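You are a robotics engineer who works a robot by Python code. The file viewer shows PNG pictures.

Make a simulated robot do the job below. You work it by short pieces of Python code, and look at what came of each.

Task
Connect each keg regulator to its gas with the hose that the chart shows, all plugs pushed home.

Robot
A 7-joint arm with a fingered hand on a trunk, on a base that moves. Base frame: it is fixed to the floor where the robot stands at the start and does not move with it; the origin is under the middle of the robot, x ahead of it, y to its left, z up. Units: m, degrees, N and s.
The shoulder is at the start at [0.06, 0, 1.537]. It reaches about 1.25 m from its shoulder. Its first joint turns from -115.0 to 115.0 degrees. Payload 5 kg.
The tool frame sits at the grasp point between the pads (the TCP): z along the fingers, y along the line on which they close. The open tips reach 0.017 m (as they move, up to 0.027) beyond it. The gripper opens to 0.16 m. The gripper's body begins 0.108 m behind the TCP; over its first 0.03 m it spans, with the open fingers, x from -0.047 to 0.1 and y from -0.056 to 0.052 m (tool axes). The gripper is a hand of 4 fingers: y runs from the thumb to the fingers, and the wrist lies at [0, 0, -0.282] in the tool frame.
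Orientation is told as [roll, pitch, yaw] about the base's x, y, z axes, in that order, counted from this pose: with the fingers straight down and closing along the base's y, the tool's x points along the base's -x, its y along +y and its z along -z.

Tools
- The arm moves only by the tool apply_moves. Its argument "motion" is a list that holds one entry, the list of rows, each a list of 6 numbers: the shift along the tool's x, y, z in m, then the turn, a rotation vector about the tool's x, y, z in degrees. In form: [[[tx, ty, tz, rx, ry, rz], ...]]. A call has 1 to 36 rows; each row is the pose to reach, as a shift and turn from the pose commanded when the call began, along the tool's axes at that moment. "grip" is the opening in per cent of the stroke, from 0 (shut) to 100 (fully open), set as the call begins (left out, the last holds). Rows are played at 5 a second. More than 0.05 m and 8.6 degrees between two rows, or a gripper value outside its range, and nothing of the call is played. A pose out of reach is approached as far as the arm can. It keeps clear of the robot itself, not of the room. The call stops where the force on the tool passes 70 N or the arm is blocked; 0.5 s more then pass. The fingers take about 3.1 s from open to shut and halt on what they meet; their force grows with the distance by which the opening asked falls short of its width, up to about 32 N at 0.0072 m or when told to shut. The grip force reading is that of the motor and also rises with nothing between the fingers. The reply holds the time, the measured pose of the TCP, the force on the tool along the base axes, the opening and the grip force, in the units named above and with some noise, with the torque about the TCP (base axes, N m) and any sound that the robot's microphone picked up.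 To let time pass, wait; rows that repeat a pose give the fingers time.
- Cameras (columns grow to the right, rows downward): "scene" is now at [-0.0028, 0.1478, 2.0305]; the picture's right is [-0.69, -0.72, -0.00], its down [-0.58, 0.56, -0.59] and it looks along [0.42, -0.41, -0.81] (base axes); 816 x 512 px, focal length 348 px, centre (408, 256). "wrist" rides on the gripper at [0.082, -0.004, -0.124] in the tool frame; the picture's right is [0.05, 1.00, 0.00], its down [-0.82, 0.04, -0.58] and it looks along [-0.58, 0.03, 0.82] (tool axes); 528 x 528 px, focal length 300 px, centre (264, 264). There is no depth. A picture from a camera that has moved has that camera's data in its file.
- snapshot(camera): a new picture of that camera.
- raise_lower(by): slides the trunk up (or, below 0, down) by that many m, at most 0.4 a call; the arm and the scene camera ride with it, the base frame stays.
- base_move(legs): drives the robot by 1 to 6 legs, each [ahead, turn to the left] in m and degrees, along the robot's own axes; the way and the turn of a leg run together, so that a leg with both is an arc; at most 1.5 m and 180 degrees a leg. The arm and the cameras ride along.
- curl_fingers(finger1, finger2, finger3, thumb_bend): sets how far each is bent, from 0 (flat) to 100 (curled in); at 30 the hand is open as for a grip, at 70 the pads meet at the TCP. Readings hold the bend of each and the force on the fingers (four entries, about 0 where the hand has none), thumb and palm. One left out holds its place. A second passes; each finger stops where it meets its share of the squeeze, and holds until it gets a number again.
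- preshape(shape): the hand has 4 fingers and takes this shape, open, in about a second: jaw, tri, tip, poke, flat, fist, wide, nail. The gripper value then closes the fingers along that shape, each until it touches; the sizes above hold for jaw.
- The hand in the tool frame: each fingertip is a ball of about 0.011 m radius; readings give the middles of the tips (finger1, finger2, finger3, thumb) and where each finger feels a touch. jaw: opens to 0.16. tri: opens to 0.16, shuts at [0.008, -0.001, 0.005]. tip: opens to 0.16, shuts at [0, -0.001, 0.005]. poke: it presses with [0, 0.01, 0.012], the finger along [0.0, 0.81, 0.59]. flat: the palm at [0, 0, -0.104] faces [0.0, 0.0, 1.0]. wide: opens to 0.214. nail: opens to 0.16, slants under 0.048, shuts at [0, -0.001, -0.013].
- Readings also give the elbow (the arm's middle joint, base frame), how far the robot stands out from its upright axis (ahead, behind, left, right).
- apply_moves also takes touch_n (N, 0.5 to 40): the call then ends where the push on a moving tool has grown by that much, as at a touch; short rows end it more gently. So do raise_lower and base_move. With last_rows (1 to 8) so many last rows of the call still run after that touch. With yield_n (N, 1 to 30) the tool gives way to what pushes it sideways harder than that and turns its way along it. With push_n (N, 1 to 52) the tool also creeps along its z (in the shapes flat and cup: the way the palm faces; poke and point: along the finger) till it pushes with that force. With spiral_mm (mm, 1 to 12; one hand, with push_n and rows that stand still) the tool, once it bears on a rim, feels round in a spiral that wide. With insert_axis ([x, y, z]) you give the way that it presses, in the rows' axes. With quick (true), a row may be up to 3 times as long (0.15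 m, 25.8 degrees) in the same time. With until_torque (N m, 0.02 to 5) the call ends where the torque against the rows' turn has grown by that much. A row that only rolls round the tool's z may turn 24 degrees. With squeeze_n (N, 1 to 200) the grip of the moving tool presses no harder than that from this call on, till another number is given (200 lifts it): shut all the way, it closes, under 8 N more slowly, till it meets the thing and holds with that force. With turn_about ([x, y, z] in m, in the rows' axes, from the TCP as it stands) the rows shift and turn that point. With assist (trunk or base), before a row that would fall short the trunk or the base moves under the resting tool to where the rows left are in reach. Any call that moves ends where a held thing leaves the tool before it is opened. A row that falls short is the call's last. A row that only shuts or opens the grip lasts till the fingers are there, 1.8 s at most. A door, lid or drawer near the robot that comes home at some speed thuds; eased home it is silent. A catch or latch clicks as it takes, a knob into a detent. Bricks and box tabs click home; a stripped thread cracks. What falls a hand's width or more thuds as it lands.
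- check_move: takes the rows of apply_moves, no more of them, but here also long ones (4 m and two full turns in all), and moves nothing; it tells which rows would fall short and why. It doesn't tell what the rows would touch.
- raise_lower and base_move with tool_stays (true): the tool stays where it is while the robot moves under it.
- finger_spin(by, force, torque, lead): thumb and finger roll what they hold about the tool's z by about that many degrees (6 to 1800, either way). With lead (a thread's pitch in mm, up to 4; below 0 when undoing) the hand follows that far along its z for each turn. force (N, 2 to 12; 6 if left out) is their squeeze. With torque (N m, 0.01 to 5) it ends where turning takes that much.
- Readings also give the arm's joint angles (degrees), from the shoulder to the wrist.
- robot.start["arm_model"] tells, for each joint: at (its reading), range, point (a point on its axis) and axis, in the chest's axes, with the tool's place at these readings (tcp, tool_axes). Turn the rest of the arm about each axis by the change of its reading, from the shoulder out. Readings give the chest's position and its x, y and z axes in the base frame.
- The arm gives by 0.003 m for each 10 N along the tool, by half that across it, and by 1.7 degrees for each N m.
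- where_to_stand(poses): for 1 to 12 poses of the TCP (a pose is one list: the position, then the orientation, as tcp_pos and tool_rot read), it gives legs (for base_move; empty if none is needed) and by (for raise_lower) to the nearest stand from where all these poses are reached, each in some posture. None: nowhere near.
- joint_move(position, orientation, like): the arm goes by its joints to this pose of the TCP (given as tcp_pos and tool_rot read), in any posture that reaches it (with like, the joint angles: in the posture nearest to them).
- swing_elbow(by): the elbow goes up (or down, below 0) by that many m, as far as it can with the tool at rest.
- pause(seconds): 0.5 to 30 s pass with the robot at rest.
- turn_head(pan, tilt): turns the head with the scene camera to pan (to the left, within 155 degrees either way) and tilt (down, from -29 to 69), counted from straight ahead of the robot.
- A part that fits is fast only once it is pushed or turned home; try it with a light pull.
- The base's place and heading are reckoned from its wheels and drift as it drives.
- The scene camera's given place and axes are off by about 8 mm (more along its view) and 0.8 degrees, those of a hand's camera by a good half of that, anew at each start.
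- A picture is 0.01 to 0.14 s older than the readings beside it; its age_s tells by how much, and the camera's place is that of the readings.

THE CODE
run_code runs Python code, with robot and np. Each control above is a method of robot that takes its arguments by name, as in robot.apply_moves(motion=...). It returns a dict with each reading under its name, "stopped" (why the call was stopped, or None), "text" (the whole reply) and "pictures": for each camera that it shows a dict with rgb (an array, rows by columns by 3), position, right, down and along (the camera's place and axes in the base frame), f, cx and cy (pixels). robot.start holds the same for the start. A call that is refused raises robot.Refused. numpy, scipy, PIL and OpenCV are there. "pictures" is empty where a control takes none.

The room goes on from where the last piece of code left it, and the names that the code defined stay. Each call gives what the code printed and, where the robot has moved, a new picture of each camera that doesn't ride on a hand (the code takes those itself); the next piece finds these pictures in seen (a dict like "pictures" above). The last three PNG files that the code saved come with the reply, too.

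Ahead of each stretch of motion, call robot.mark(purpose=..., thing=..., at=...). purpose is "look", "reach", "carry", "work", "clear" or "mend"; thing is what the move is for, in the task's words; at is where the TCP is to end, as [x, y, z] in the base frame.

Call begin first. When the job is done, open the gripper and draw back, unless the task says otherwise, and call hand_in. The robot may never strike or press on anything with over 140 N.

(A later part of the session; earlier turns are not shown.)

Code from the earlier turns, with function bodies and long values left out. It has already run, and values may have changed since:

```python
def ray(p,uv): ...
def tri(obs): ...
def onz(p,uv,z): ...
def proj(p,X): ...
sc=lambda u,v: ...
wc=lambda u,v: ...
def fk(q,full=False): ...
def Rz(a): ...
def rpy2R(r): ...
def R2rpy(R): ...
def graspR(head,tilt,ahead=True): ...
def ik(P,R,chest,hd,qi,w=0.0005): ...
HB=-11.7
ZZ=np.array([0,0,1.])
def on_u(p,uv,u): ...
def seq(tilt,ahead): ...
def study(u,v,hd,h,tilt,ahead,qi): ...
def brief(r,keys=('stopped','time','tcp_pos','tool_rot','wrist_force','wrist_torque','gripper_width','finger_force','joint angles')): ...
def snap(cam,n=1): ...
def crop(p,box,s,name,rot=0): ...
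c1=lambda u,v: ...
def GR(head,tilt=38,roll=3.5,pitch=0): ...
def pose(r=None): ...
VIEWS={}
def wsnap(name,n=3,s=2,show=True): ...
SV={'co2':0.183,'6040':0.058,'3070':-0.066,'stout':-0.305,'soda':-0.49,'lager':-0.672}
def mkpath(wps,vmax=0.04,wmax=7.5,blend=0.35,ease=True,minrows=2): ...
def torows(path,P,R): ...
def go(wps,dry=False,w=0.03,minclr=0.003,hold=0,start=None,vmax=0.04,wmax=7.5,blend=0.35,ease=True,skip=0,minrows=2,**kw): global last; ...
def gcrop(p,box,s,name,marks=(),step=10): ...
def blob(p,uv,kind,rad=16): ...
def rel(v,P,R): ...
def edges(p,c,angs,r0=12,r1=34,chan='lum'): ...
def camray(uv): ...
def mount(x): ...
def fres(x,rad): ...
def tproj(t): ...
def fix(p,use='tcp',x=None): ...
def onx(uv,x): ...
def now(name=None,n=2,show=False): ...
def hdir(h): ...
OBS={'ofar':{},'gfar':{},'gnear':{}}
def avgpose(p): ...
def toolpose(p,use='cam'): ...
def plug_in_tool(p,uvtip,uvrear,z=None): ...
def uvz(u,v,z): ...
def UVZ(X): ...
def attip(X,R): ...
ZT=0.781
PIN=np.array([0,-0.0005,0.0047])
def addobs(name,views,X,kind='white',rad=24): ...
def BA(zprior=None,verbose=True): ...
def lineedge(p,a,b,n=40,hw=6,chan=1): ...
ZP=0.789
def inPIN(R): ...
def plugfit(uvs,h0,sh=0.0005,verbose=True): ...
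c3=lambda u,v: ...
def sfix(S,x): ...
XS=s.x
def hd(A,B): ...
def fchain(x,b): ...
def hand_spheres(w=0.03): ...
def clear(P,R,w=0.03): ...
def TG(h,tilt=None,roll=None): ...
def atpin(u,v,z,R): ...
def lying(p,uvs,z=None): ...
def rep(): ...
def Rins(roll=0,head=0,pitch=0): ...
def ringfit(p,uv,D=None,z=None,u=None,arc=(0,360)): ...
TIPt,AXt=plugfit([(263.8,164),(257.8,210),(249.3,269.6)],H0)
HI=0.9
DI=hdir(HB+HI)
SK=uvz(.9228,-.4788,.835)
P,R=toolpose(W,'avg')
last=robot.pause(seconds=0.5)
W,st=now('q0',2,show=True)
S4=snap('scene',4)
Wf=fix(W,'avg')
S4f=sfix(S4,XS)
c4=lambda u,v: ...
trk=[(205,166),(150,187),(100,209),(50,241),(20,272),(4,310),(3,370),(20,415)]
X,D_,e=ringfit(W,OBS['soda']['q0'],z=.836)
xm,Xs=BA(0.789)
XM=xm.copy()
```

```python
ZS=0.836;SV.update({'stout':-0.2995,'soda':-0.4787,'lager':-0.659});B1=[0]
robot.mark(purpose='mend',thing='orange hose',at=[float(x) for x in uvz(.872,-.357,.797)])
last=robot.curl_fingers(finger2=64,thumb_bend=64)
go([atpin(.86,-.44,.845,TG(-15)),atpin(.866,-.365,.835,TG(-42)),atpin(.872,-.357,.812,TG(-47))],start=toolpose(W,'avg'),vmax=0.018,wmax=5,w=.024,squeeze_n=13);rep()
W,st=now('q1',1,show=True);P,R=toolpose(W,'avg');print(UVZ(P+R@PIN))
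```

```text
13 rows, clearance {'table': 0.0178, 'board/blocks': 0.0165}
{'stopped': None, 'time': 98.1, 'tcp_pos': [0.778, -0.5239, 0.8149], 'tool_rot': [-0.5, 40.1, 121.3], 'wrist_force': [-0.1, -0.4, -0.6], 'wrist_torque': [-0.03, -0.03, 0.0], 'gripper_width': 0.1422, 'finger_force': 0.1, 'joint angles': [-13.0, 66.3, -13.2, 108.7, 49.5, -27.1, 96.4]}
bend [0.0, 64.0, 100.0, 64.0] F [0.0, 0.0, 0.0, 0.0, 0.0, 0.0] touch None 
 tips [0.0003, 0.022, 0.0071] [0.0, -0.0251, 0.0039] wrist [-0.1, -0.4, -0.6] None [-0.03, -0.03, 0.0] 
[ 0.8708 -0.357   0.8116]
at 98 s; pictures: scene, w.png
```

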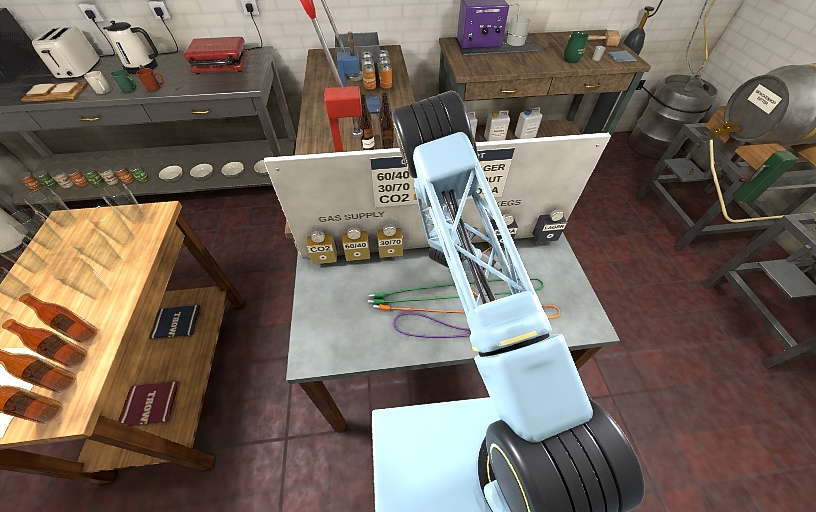

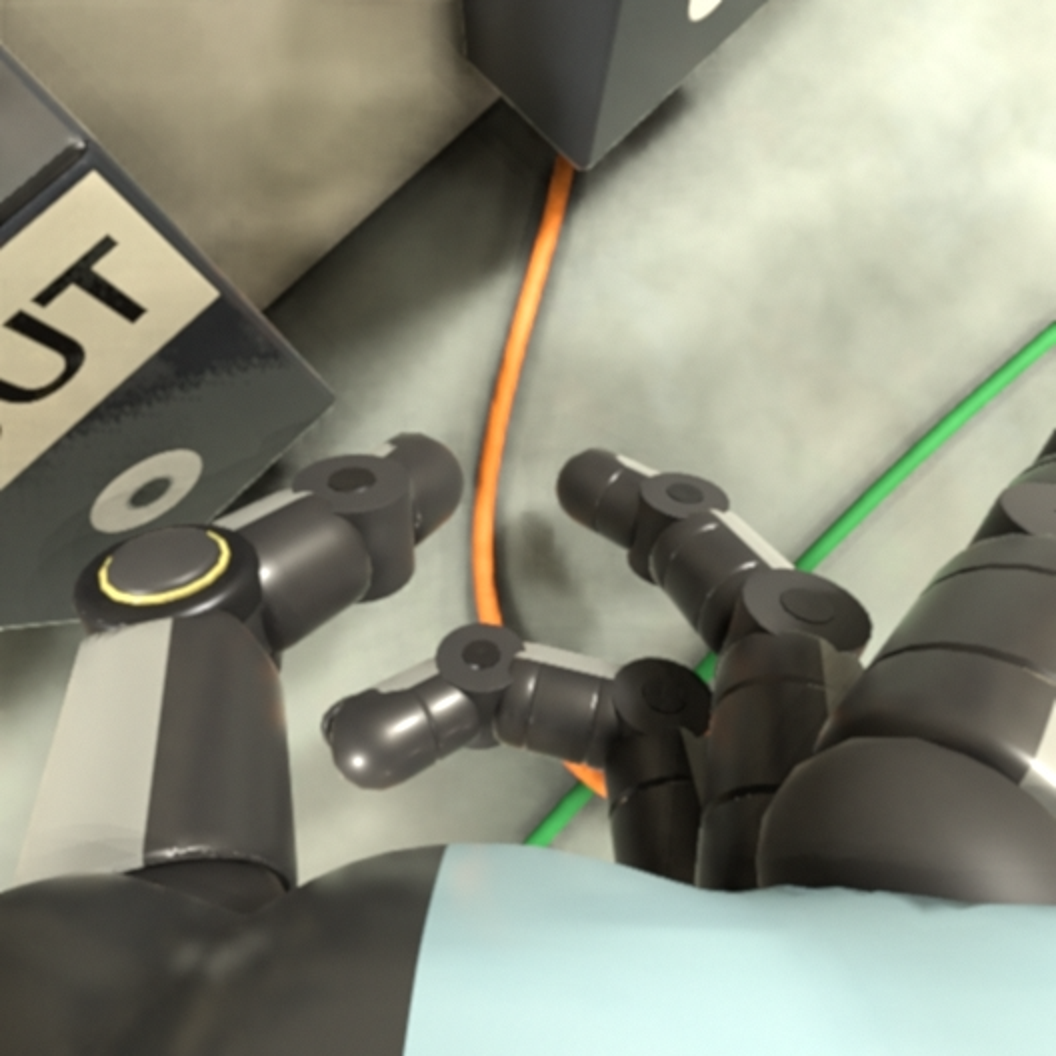

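```python
go([(P-0.02*ZZ+0.003*hdir(HB+43),R)],start=(P,R),vmax=0.004,w=.024,touch_n=2.5,ease=False);rep()
W,st=now('q2',1);P,R=toolpose(W,'avg');pz=(P+R@PIN)[2];print(UVZ(P+R@PIN))
go([atpin(.835,-.36,pz+.0008,TG(-50)),atpin(.812,-.378,pz+.0008,TG(-55))],start=(P,R),vmax=0.008,wmax=3,w=.024);rep()
W,st=now('q3',1,show=True);P,R=toolpose(W,'avg');print(UVZ(P+R@PIN))
```

```text
6 rows, clearance {'table': -0.0026, 'board/blocks': 0.0159}
{'stopped': "stopped in row 6: the force on the tool changed by as much as was asked; the commanded pose now lies on the row's line, as far along as the tool got", 'time': 100.0, 'tcp_pos': [0.7803, -0.5238, 0.7989], 'tool_rot': [-0.6, 40.1, 121.0], 'wrist_force': [-0.2, -0.9, 1.4], 'wrist_torque': [0.01, -0.04, -0.03], 'gripper_width': 0.1426, 'finger_force': 0.1, 'joint angles': [-13.2, 68.4, -13.3, 107.2, 49.0, -27.3, 97.6]}
bend [0.0, 64.0, 100.0, 64.0] F [0.0, 0.1, 0.0, 0.0, 1.9, 0.0] touch [None, None, None, [-0.0071, -0.0278, 0.0193]] 
 tips [0.0003, 0.022, 0.0071] [0.0, -0.0251, 0.0039] wrist [-0.2, -0.9, 1.4] None [0.01, -0.04, -0.03] 
[ 0.8726 -0.3558  0.7955]
10 rows, clearance {'table': 0.0014, 'board/blocks': 0.0196}
{'stopped': None, 'time': 102.2, 'tcp_pos': [0.7189, -0.5312, 0.8003], 'tool_rot': [-0.8, 39.7, 113.0], 'wrist_force': [0.3, 1.6, 3.0], 'wrist_torque': [0.02, -0.05, -0.01], 'gripper_width': 0.1425, 'finger_force': 0.1, 'joint angles': [-12.3, 67.3, -12.3, 112.8, 53.2, -29.9, 101.0]}
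bend [0.0, 64.0, 100.0, 64.0] F [0.0, 0.1, 0.0, 0.0, 0.1, 0.0] touch None 
 tips [0.0004, 0.0221, 0.0059] [0.0, -0.0251, 0.0039] wrist [0.3, 1.6, 3.0] None [0.02, -0.05, -0.01] 
[ 0.8135 -0.3763  0.7965]
at 102 s; pictures: scene, w.png
```

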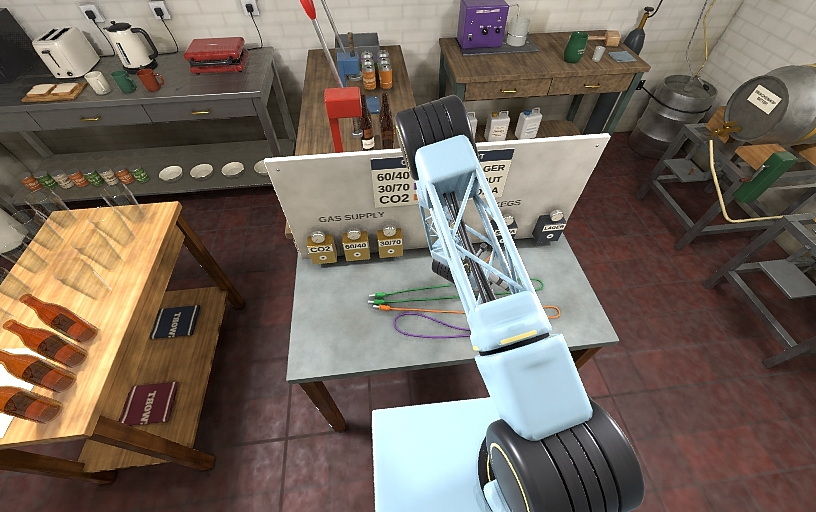

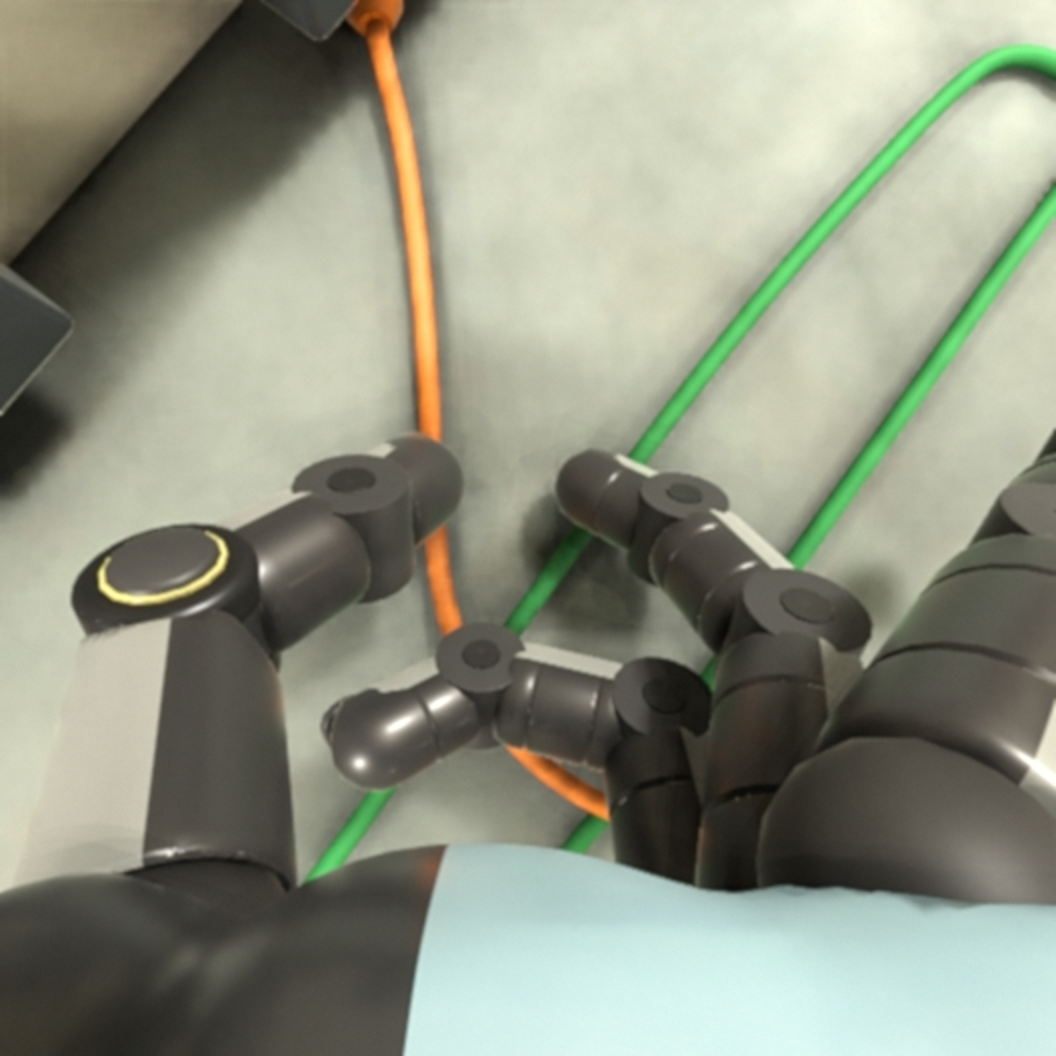

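```python
print(UVZ(onz(fix(W,'avg'),(189,14),ZP)))
go([atpin(.824,-.395,pz+.001,TG(-52)),atpin(.826,-.455,pz+.001,TG(-45))],start=(P,R),vmax=0.008,wmax=3,w=.024);rep()
W,st=now('q4',1,show=True);P,R=toolpose(W,'avg');print(UVZ(P+R@PIN))
```

```text
[ 0.9247 -0.458   0.789 ]
12 rows, clearance {'table': 0.0022, 'board/blocks': 0.0597}
{'stopped': None, 'time': 105.1, 'tcp_pos': [0.7108, -0.6095, 0.8001], 'tool_rot': [-0.3, 39.8, 122.5], 'wrist_force': [0.5, 0.8, 1.0], 'wrist_torque': [0.06, -0.01, 0.0], 'gripper_width': 0.1424, 'finger_force': 0.0, 'joint angles': [-0.1, 67.2, -10.5, 113.1, 30.4, -34.1, 103.5]}
bend [0.0, 64.0, 100.0, 64.0] F [0.1, 0.0, 0.1, 0.0, 0.0, 0.1] touch None 
 tips [0.0004, 0.0221, 0.0059] [0.0, -0.0251, 0.0039] wrist [0.5, 0.8, 1.0] None [0.06, -0.01, 0.0] 
[ 0.8227 -0.4546  0.7966]
at 105 s; pictures: scene, w.png
```

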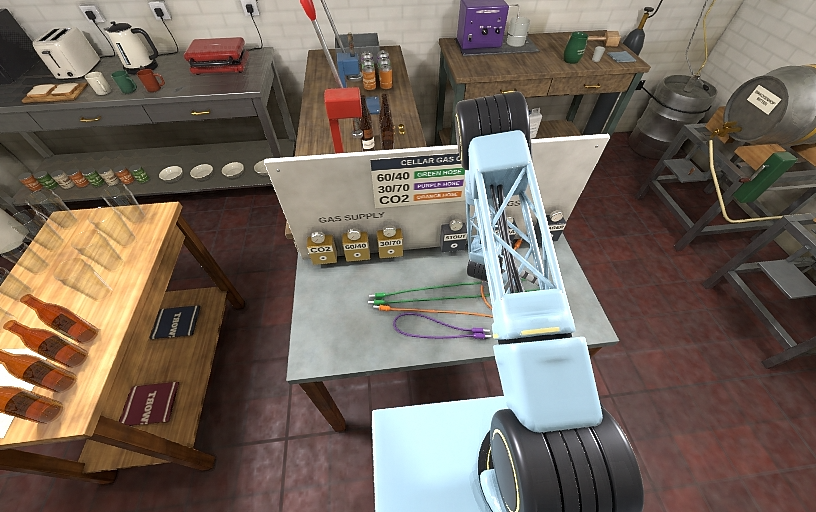

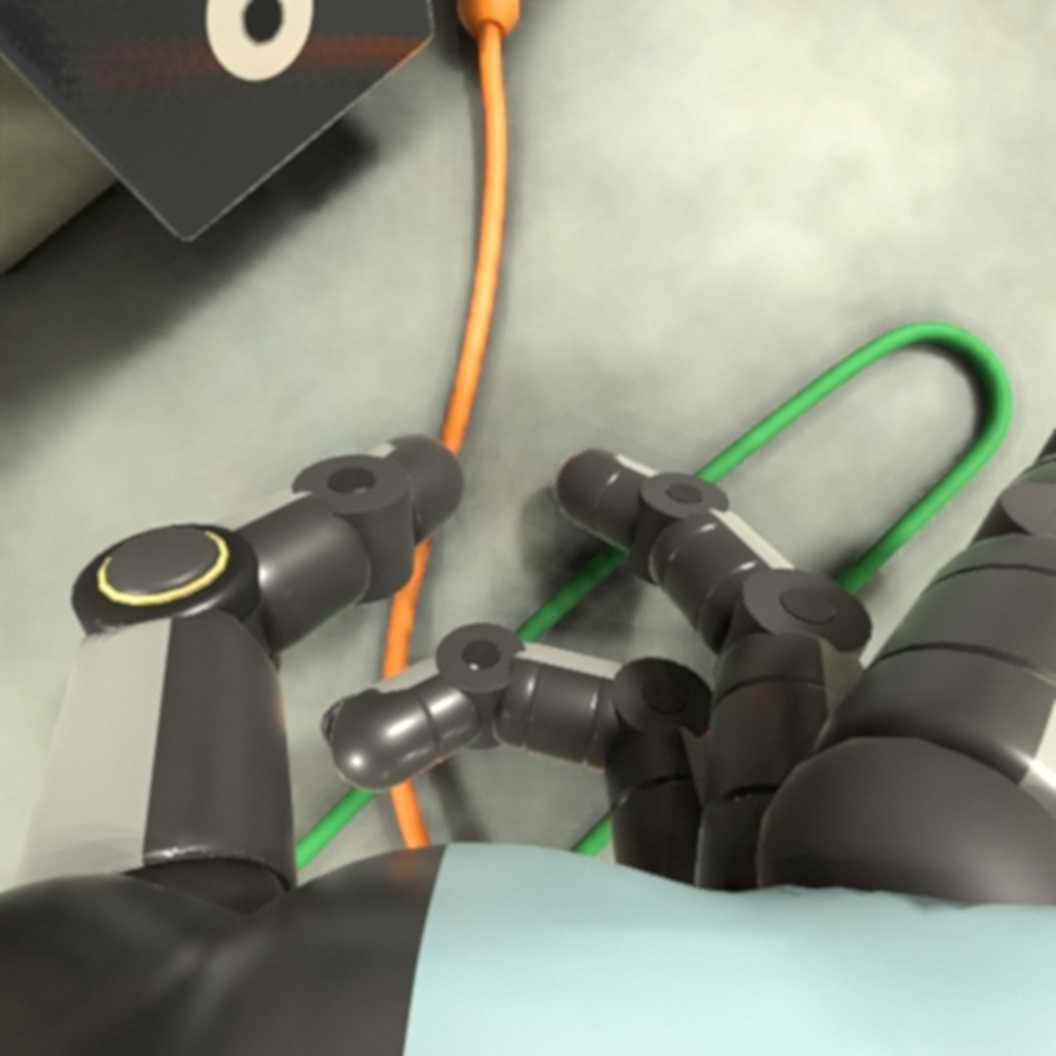

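```python
Wf=fix(W,'avg');TR=[UVZ(onz(Wf,uv,ZT+.003)) for uv in[(228,215),(238,160),(247,100),(247,50),(244,14)]];print(TR)
UF=0.9205
go([atpin(.838,-.463,.812,TG(-43)),atpin(.882,-.516,.812,TG(-33))],start=(P,R),vmax=0.012,wmax=3,w=.024);rep()
W,st=now('q5',1,show=True);P,R=toolpose(W,'avg');print(UVZ(P+R@PIN))
```

```text
[array([ 0.8452, -0.4562,  0.784 ]), array([ 0.865 , -0.4817,  0.784 ]), array([ 0.8881, -0.5098,  0.784 ]), array([ 0.9109, -0.5305,  0.784 ]), array([ 0.9288, -0.5445,  0.784 ])]
10 rows, clearance {'table': 0.006, 'board/blocks': 0.0141}
{'stopped': None, 'time': 107.6, 'tcp_pos': [0.7582, -0.6844, 0.8155], 'tool_rot': [-0.4, 40.2, 135.1], 'wrist_force': [-0.4, -0.1, -0.1], 'wrist_torque': [-0.05, -0.01, 0.0], 'gripper_width': 0.1421, 'finger_force': 0.0, 'joint angles': [10.8, 66.3, -8.7, 106.4, 10.3, -30.9, 100.6]}
bend [0.0, 64.0, 100.0, 64.0] F [0.1, 0.0, 0.0, 0.0, 0.1, 0.1] touch None 
 tips [0.0004, 0.0221, 0.0059] [0.0003, -0.0235, 0.0043] wrist [-0.4, -0.1, -0.1] None [-0.05, -0.01, 0.0] 
[ 0.8843 -0.5177  0.8116]
at 108 s; pictures: scene, w.png
```

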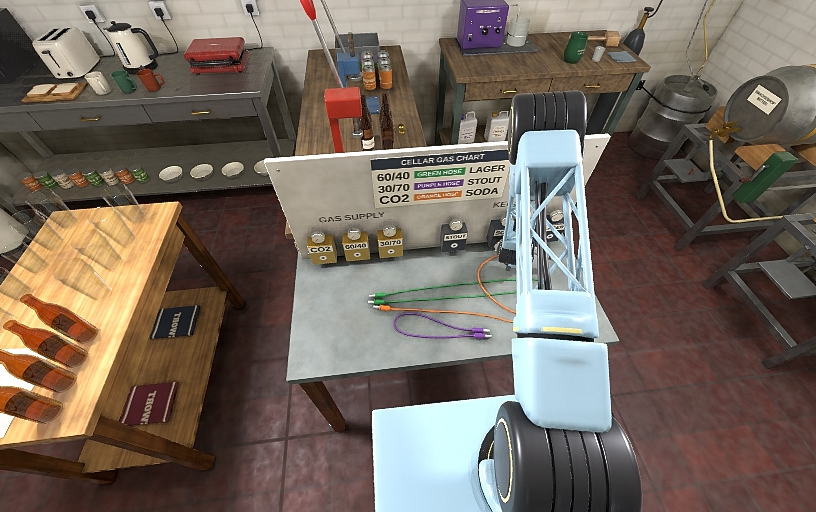

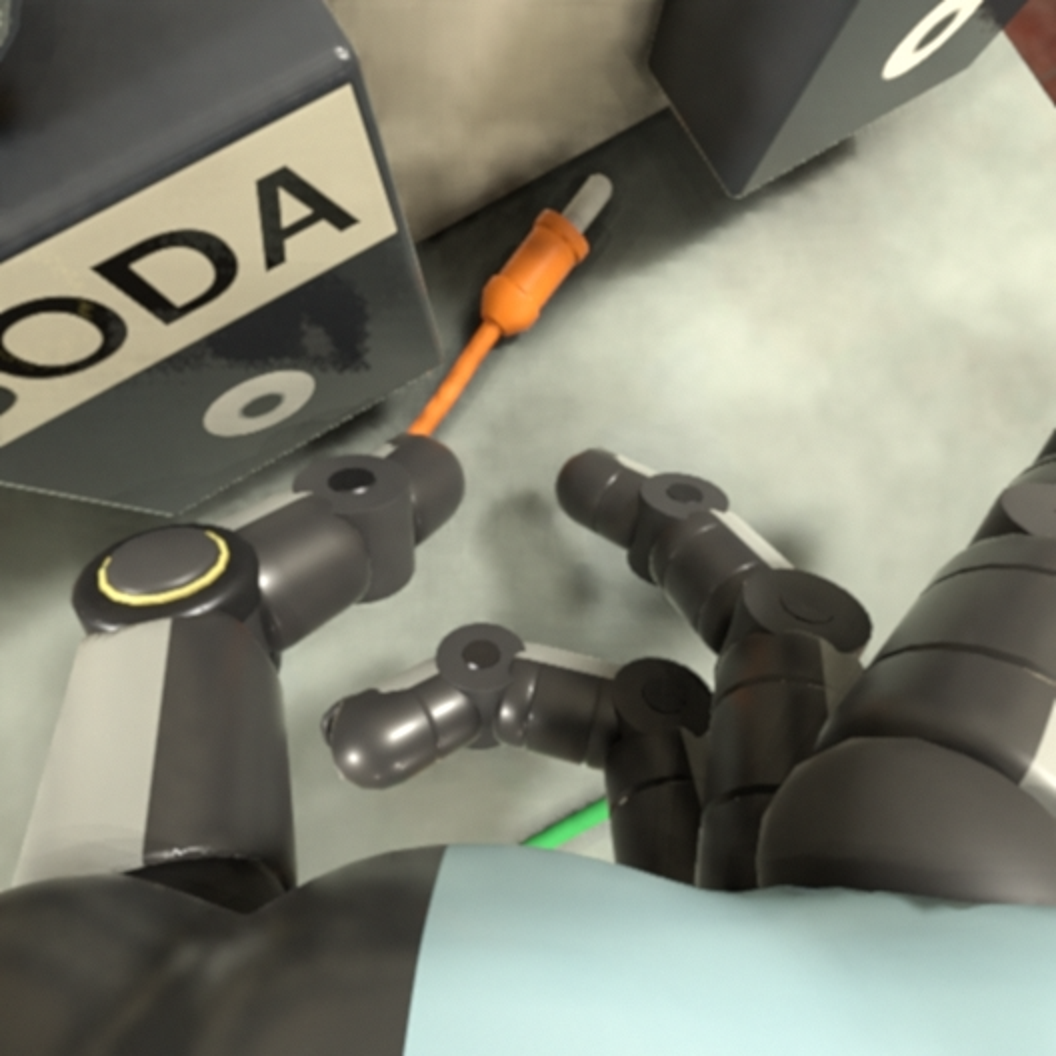

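```python
Wf=fix(W,'avg');T,d,h=lying(W,[(301,87.5),(280,117),(247,162)])
print([UVZ(onz(Wf,uv,ZT+.004)) for uv in[(230,187),(211,215)]])
OBS['soda']['q5']=blob(W,(131,202),'dark',12)[0];OBS['stout']['q1']=blob(VIEWS['q1'],(76,246),'dark',12)[0]
X,D_,e=ringfit(W,(468,17),z=.836);print('lager',UVZ(X),D_,e)
S5=snap('scene',3);gcrop(S5,(440,230,530,330),10,'a.png')
S5f=sfix(S5,XS)
a=S5['rgb'].astype(int);m=(a[...,0]-a[...,2]>90)&(a[...,0]-a[...,1]>45)
for y in range(254,300,4):
    xs=np.nonzero(m[y,465:512])[0]
    if len(xs):print(y,xs.mean()+465.5,UVZ(onz(S5f,(xs.mean()+465.5,y+.5),ZT+.004)))
```

```text
tip [ 0.9552 -0.5927  0.789 ] heading -65.3 len 0.0571
[array([ 0.925 , -0.5247,  0.785 ]), array([ 0.9155, -0.5061,  0.785 ])]
lager [ 0.925  -0.6589  0.836 ] 0.024359918331826404 0.1307655226980722
262 485.0 [ 0.8621 -0.4105  0.785 ]
266 481.5 [ 0.8458 -0.3932  0.785 ]
270 479.5 [ 0.8292 -0.3817  0.785 ]
274 478.5 [ 0.8124 -0.3739  0.785 ]
278 479.0 [ 0.7952 -0.3715  0.785 ]
282 480.5 [ 0.778  -0.3727  0.785 ]
286 482.0 [ 0.761  -0.3739  0.785 ]
290 484.5 [ 0.7439 -0.3785  0.785 ]
294 488.5 [ 0.7265 -0.3881  0.785 ]
298 492.0 [ 0.7095 -0.3959  0.785 ]
at 108 s; pictures: a.png
```

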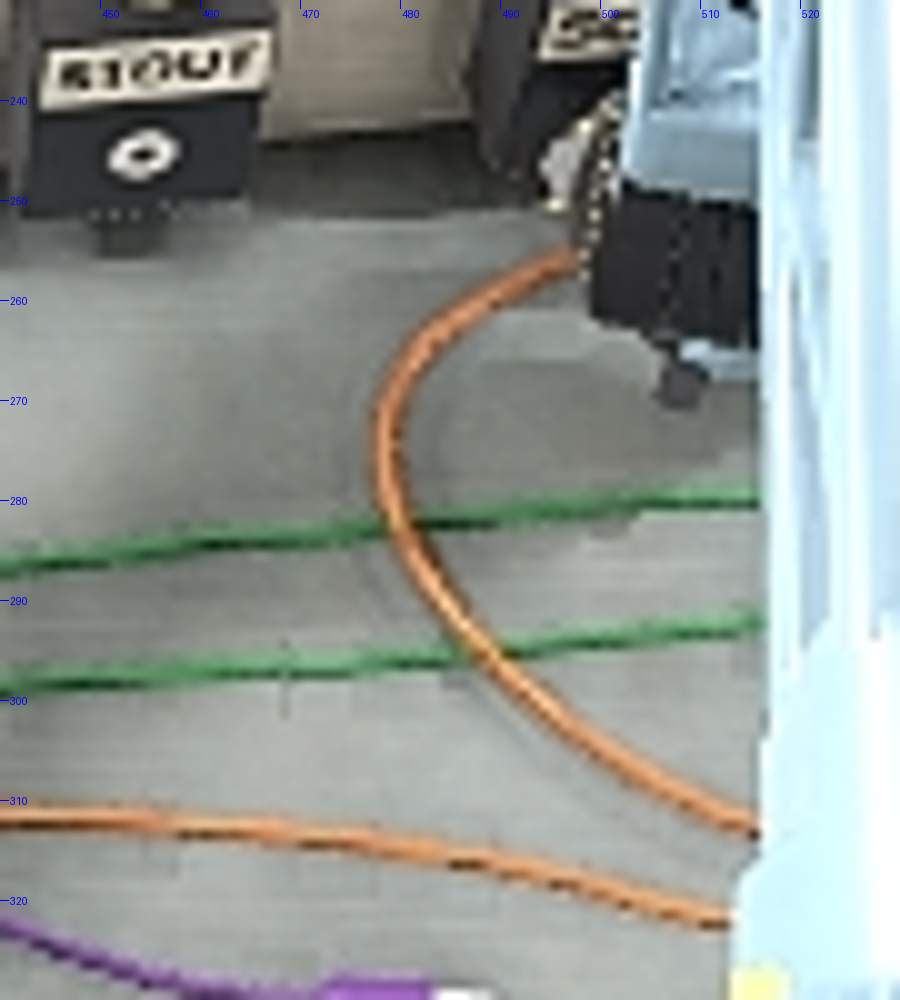

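```python
robot.mark(purpose='mend',thing='orange hose',at=[float(x) for x in uvz(.873,-.43,.8)])
go([atpin(.875,-.47,.816,TG(-40)),atpin(.873,-.43,.81,TG(-48))],start=(P,R),vmax=0.016,wmax=4,w=.024);rep()
W,st=now('q6',1,show=True);P,R=toolpose(W,'avg');print(UVZ(P+R@PIN))
```

```text
8 rows, clearance {'table': 0.0158, 'board/blocks': 0.0128}
{'stopped': None, 'time': 109.5, 'tcp_pos': [0.7653, -0.5973, 0.8137], 'tool_rot': [-1.0, 39.8, 120.2], 'wrist_force': [0.4, 0.5, 0.3], 'wrist_torque': [-0.02, -0.02, 0.02], 'gripper_width': 0.1421, 'finger_force': 0.1, 'joint angles': [-7.2, 67.0, -15.3, 107.8, 38.7, -25.7, 102.5]}
bend [0.0, 64.0, 100.0, 64.0] F [0.0, 0.0, 0.1, 0.0, 0.0, 0.0] touch None 
 tips [0.0004, 0.0221, 0.0059] [0.0003, -0.0235, 0.0043] wrist [0.4, 0.5, 0.3] None [-0.02, -0.02, 0.02] 
[ 0.8724 -0.4303  0.8107]
at 110 s; pictures: scene, w.png
```

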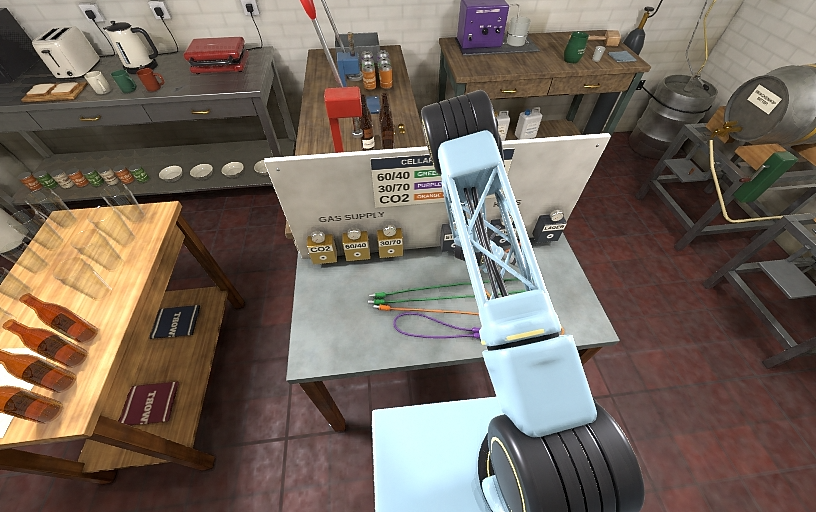

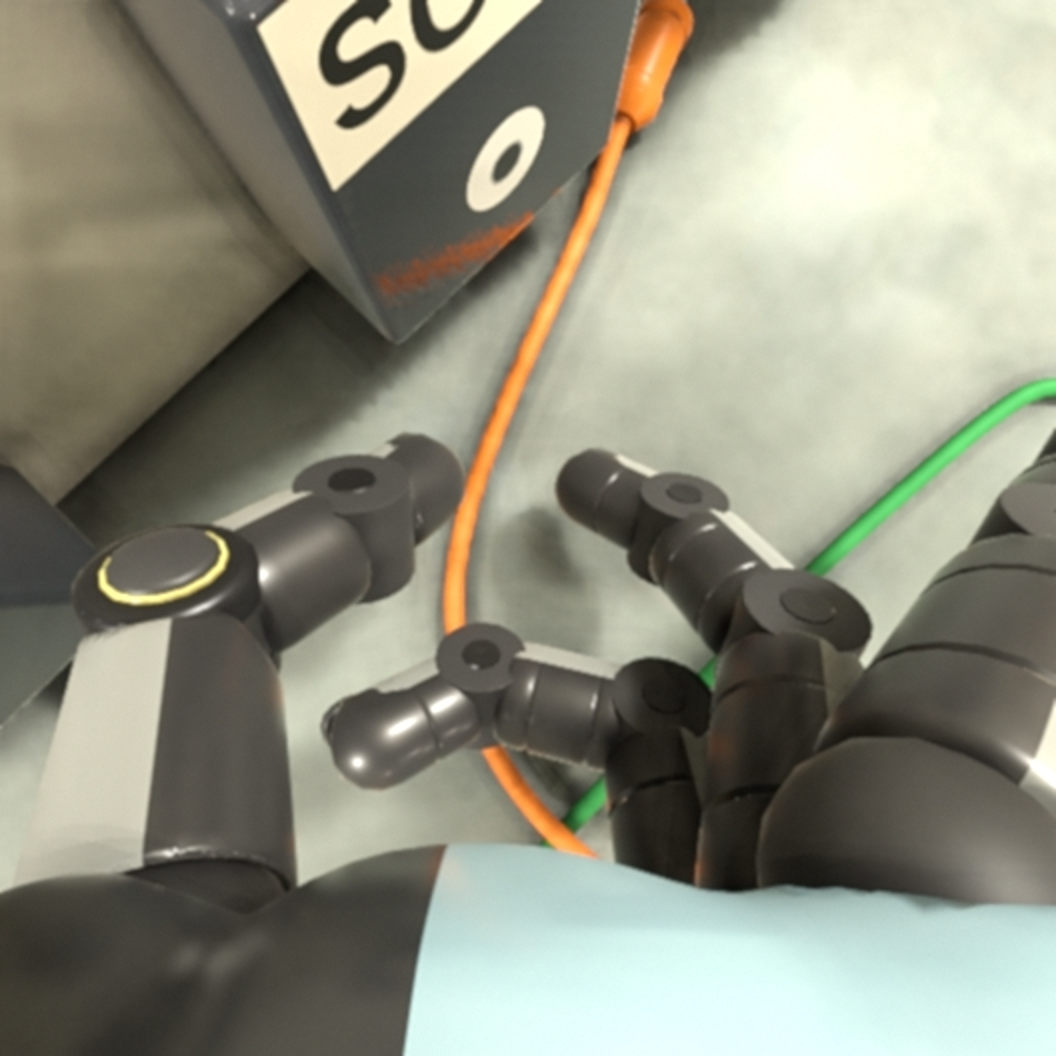

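```python
zz=0.7985
go([atpin(.875,-.429,zz,TG(-52)),atpin(.835,-.44,zz,TG(-62)),atpin(.826,-.50,zz,TG(-68))],start=(P,R),vmax=0.008,wmax=3,w=.024,blend=.2);rep()
W,st=now('q7',1,show=True);P,R=toolpose(W,'avg');print(UVZ(P+R@PIN))
```

```text
16 rows, clearance {'table': 0.0043, 'board/blocks': 0.0209}
{'stopped': None, 'time': 113.0, 'tcp_pos': [0.7062, -0.6541, 0.8028], 'tool_rot': [-0.7, 39.9, 99.7], 'wrist_force': [0.2, -0.5, -0.3], 'wrist_torque': [-0.03, 0.0, -0.02], 'gripper_width': 0.1421, 'finger_force': 0.0, 'joint angles': [-11.9, 71.5, -24.6, 104.9, 64.8, -16.4, 99.0]}
bend [0.0, 64.0, 100.0, 64.0] F [0.0, 0.0, 0.1, 0.1, 0.1, 0.0] touch None 
 tips [0.0004, 0.0221, 0.0059] [0.0003, -0.0235, 0.0043] wrist [0.2, -0.5, -0.3] None [-0.03, 0.0, -0.02] 
[ 0.8259 -0.4994  0.7987]
at 113 s; pictures: scene, w.png
```

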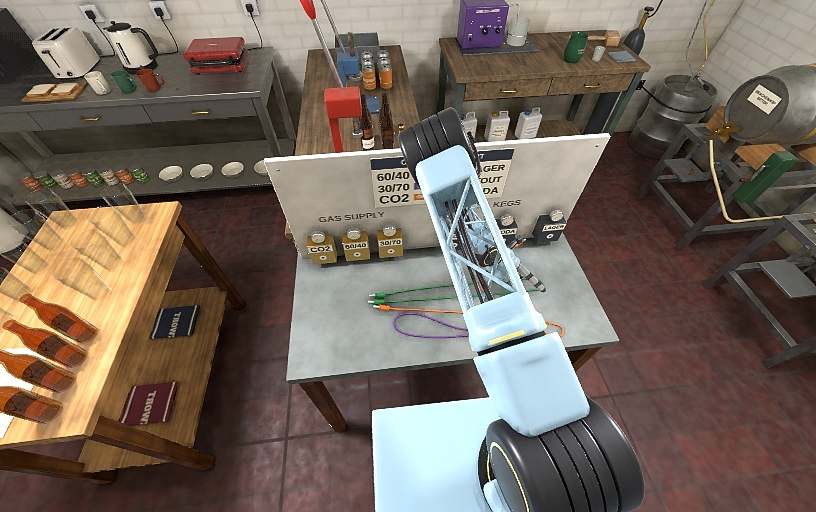

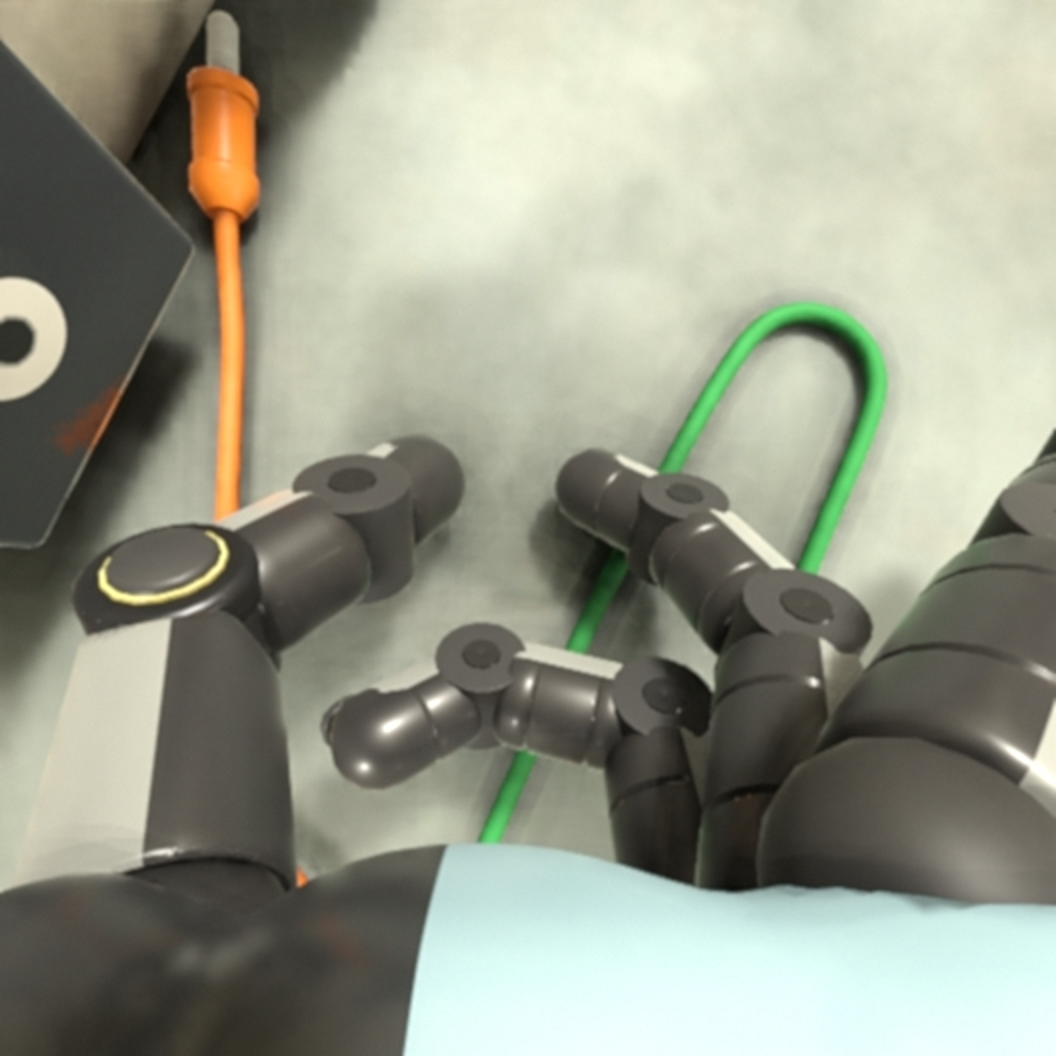

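```python
robot.mark(purpose='mend',thing='orange hose',at=[float(x) for x in uvz(.83,-.385,.797)])
last=robot.curl_fingers(finger1=44);B1=[20,44]
go([atpin(.826,-.485,.822,TG(-60)),atpin(.832,-.385,.818,TG(-25))],start=(P,R),vmax=0.018,wmax=5,w=.024);rep();print(last['fingertips'])
W,st=now('q8',1,show=True);P,R=toolpose(W,'avg');print(UVZ(P+R@PIN))
```

```text
11 rows, clearance {'table': 0.0111, 'board/blocks': 0.0447}
{'stopped': None, 'time': 117.0, 'tcp_pos': [0.7335, -0.5434, 0.8219], 'tool_rot': [-0.4, 39.8, 143.1], 'wrist_force': [-0.5, 0.6, -0.1], 'wrist_torque': [0.0, -0.01, 0.02], 'gripper_width': 0.115, 'finger_force': 0.1, 'joint angles': [0.0, 63.8, -8.6, 119.0, 10.9, -40.3, 103.0]}
bend [21.0, 64.0, 100.0, 64.0] F [0.0, 0.0, 0.1, 0.0, 0.1, 0.1] touch None 
 tips [0.0004, 0.0221, 0.0059] [0.0003, -0.0235, 0.0043] wrist [-0.5, 0.6, -0.1] None [0.0, -0.01, 0.02] 
[[0.0295, 0.1021, 0.0002], [0.0004, 0.0221, 0.0059], [-0.0302, -0.0254, -0.053], [0.0003, -0.0235, 0.0043]]
[ 0.8318 -0.3835  0.8178]
at 117 s; pictures: scene, w.png
```

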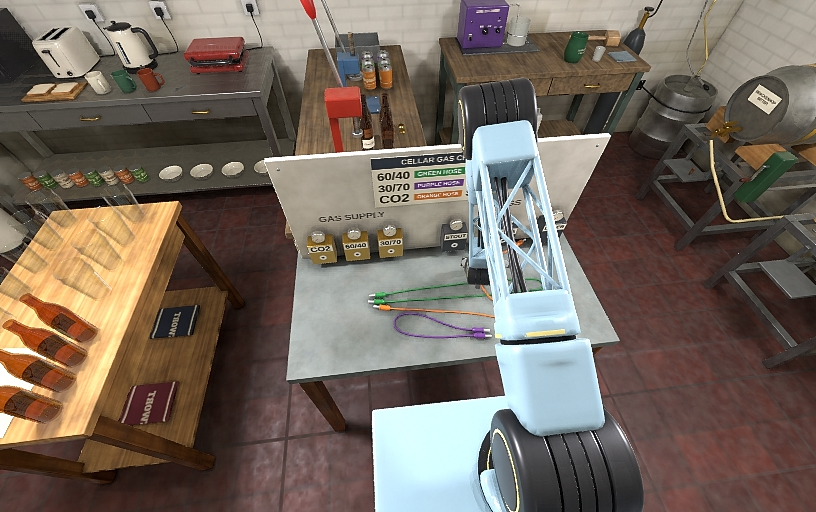

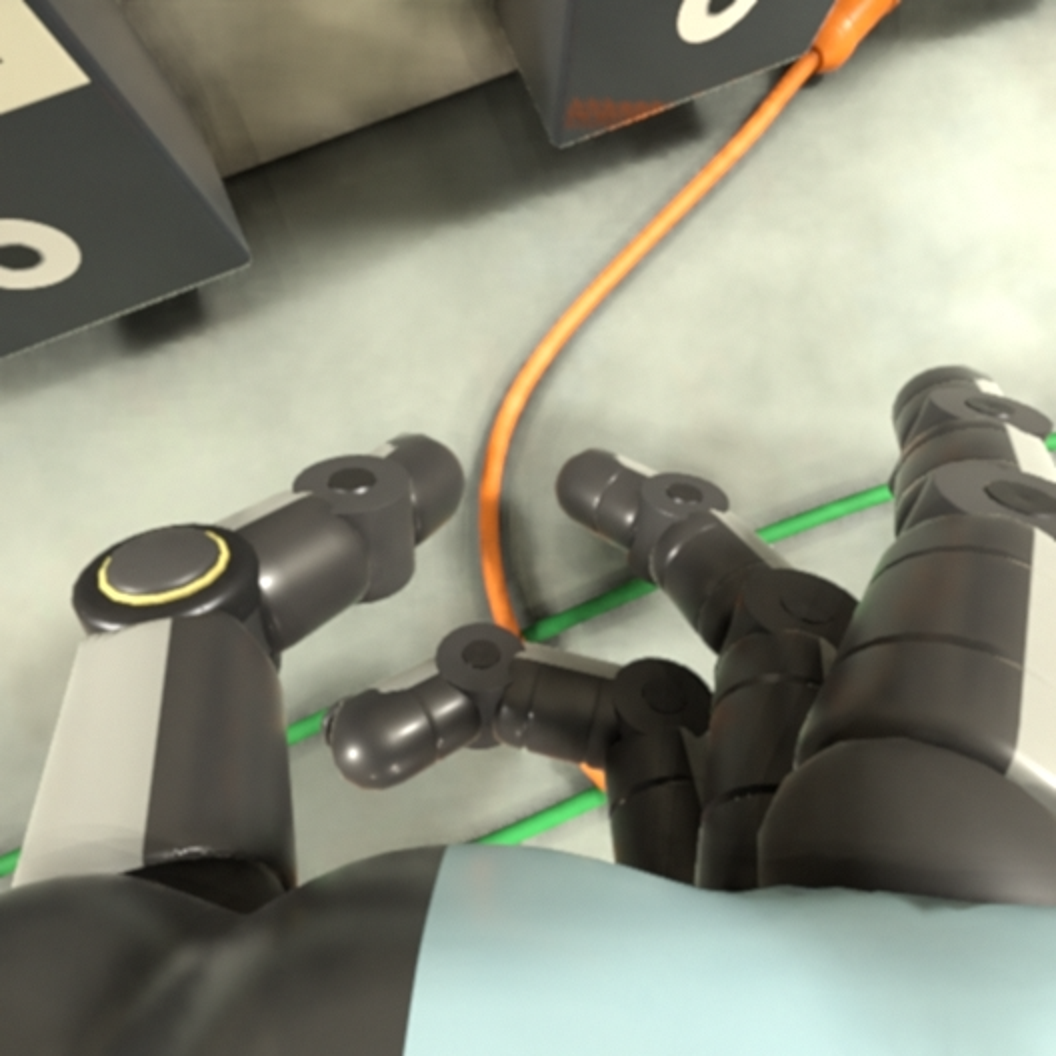

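```python
import inspect
print(last['text'])
print('PIN',PIN,'B1',B1,'UF',UF)
S=snap('scene',1)
from PIL import Image
Image.fromarray(S['rgb'].astype(np.uint8)).resize((1632,1024),Image.LANCZOS).save('s.png')
W,st=now('q9',1,True)
```

```text
time: 117.0
tcp_pos: [0.7335, -0.5434, 0.8219]
tool_rot: [-0.4, 39.8, 143.1]
wrist_force: [-0.5, 0.6, -0.1]
wrist_torque: [0.0, -0.01, 0.02]
gripper_width: 0.115
finger_force: 0.1
shape: fingers
bend: [21.0, 64.0, 100.0, 64.0]
finger forces: [0.0, 0.0, 0.1, 0.0, 0.1, 0.1]
fingertips: [[0.0295, 0.1021, 0.0002], [0.0004, 0.0221, 0.0059], [-0.0302, -0.0254, -0.053], [0.0003, -0.0235, 0.0043]]
joint angles: [0.0, 63.8, -8.6, 119.0, 10.9, -40.3, 103.0]
elbow: [0.5794, -0.3687, 1.4954]
joints allow a turn about the tool's z of: [170.0, -190.0]
trunk travel left (down, up): [-0.67, 0.32]
robot x, y, heading: [0.069, -0.2527, -11.8]
stands out: [0.743, 0.31, 0.35, 0.35]
chest position: [0.0695, -0.2563, 1.3151]
chest axes: [[0.9786, -0.2058, -0.0001], [0.2058, 0.9786, -0.0002], [0.0002, 0.0002, 1.0]]
head pan, tilt: [-5.1, 52.0]
stops so far: 1, the hardest at 79 N
PIN [ 0.     -0.0005  0.0047] B1 [20, 44] UF 0.9205
at 117 s; pictures: s.png, w.png
```

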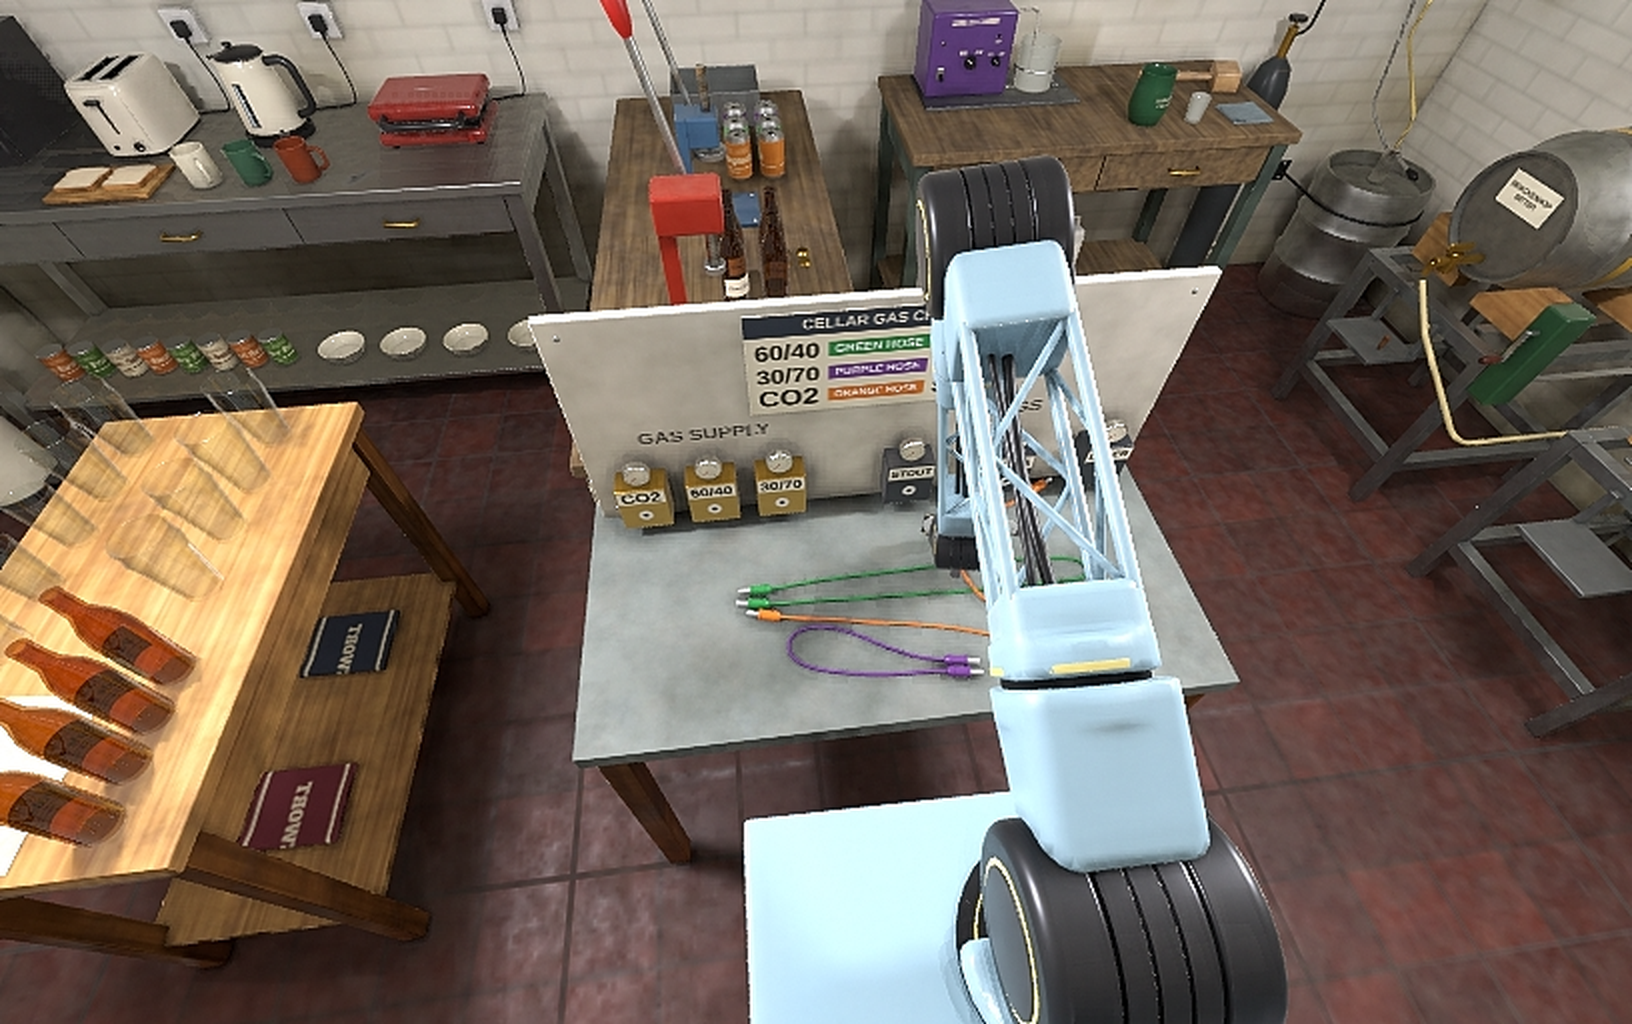

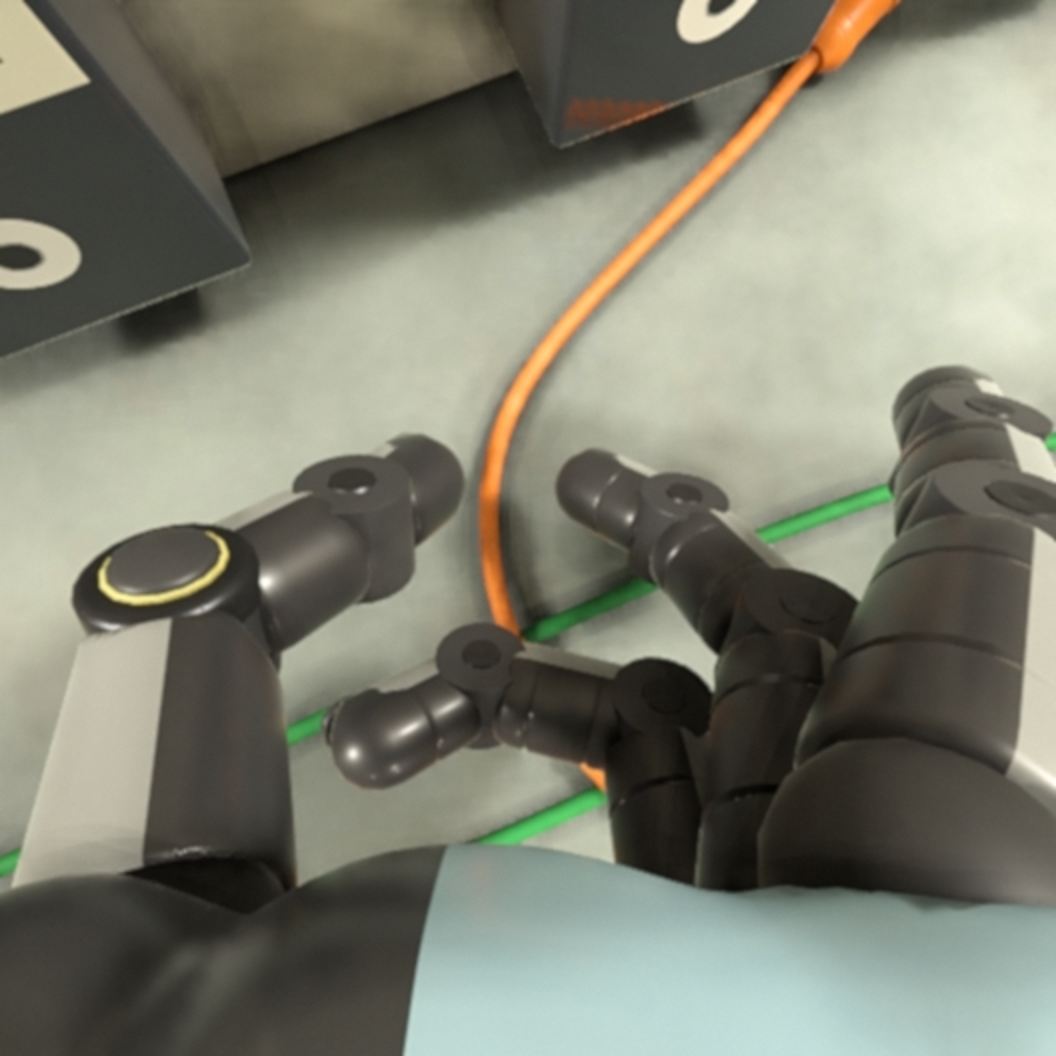

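```python
robot.mark(purpose='mend',thing='orange hose',at=[float(x) for x in atpin(.832,-.3835,.7955,TG(-25))[0]])
last=robot.curl_fingers(finger1=44);rep()
B1=[36,44]
R0=TG(-25)
r=go([atpin(.832,-.3835,.792,R0)],start=(P,R),touch_n=2.5,vmax=0.006,w=0.024)
P,R=pose();print(UVZ(P+R@PIN));rep()
W,st=now('r0',1,True)
```

```text
bend [32.0, 64.0, 100.0, 64.0] F [0.1, 0.0, 0.0, 0.1, 0.0, 0.0] touch None 
 tips [0.0004, 0.0221, 0.0059] [0.0003, -0.0235, 0.0043] wrist [-0.6, -0.9, 0.6] [-0.1, 0.04, 0.07] [-0.03, 0.01, -0.04] 
6 rows, clearance {'table': -0.0022, 'board/blocks': 0.0696}
{'stopped': "stopped in row 6: the force on the tool changed by as much as was asked; the commanded pose now lies on the row's line, as far along as the tool got", 'time': 120.1, 'tcp_pos': [0.7346, -0.5441, 0.8002], 'tool_rot': [-0.5, 40.0, 143.0], 'wrist_force': [-1.7, -0.8, 3.3], 'wrist_torque': [0.05, -0.05, 0.07], 'gripper_width': 0.0868, 'finger_force': 1.9, 'joint angles': [0.6, 66.5, -8.0, 117.3, 11.0, -41.5, 102.9]}
[ 0.8326 -0.3846  0.7966]
bend [39.0, 64.0, 100.0, 65.0] F [0.0, 0.0, 0.0, 0.1, 3.4, 0.0] touch [None, None, None, [-0.008, -0.0286, 0.0183]] 
 tips [0.0004, 0.0221, 0.0059] [0.0001, -0.0254, 0.005] wrist [-1.7, -0.8, 3.3] None [0.05, -0.05, 0.07]
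at 120 s; pictures: scene, w.png
```

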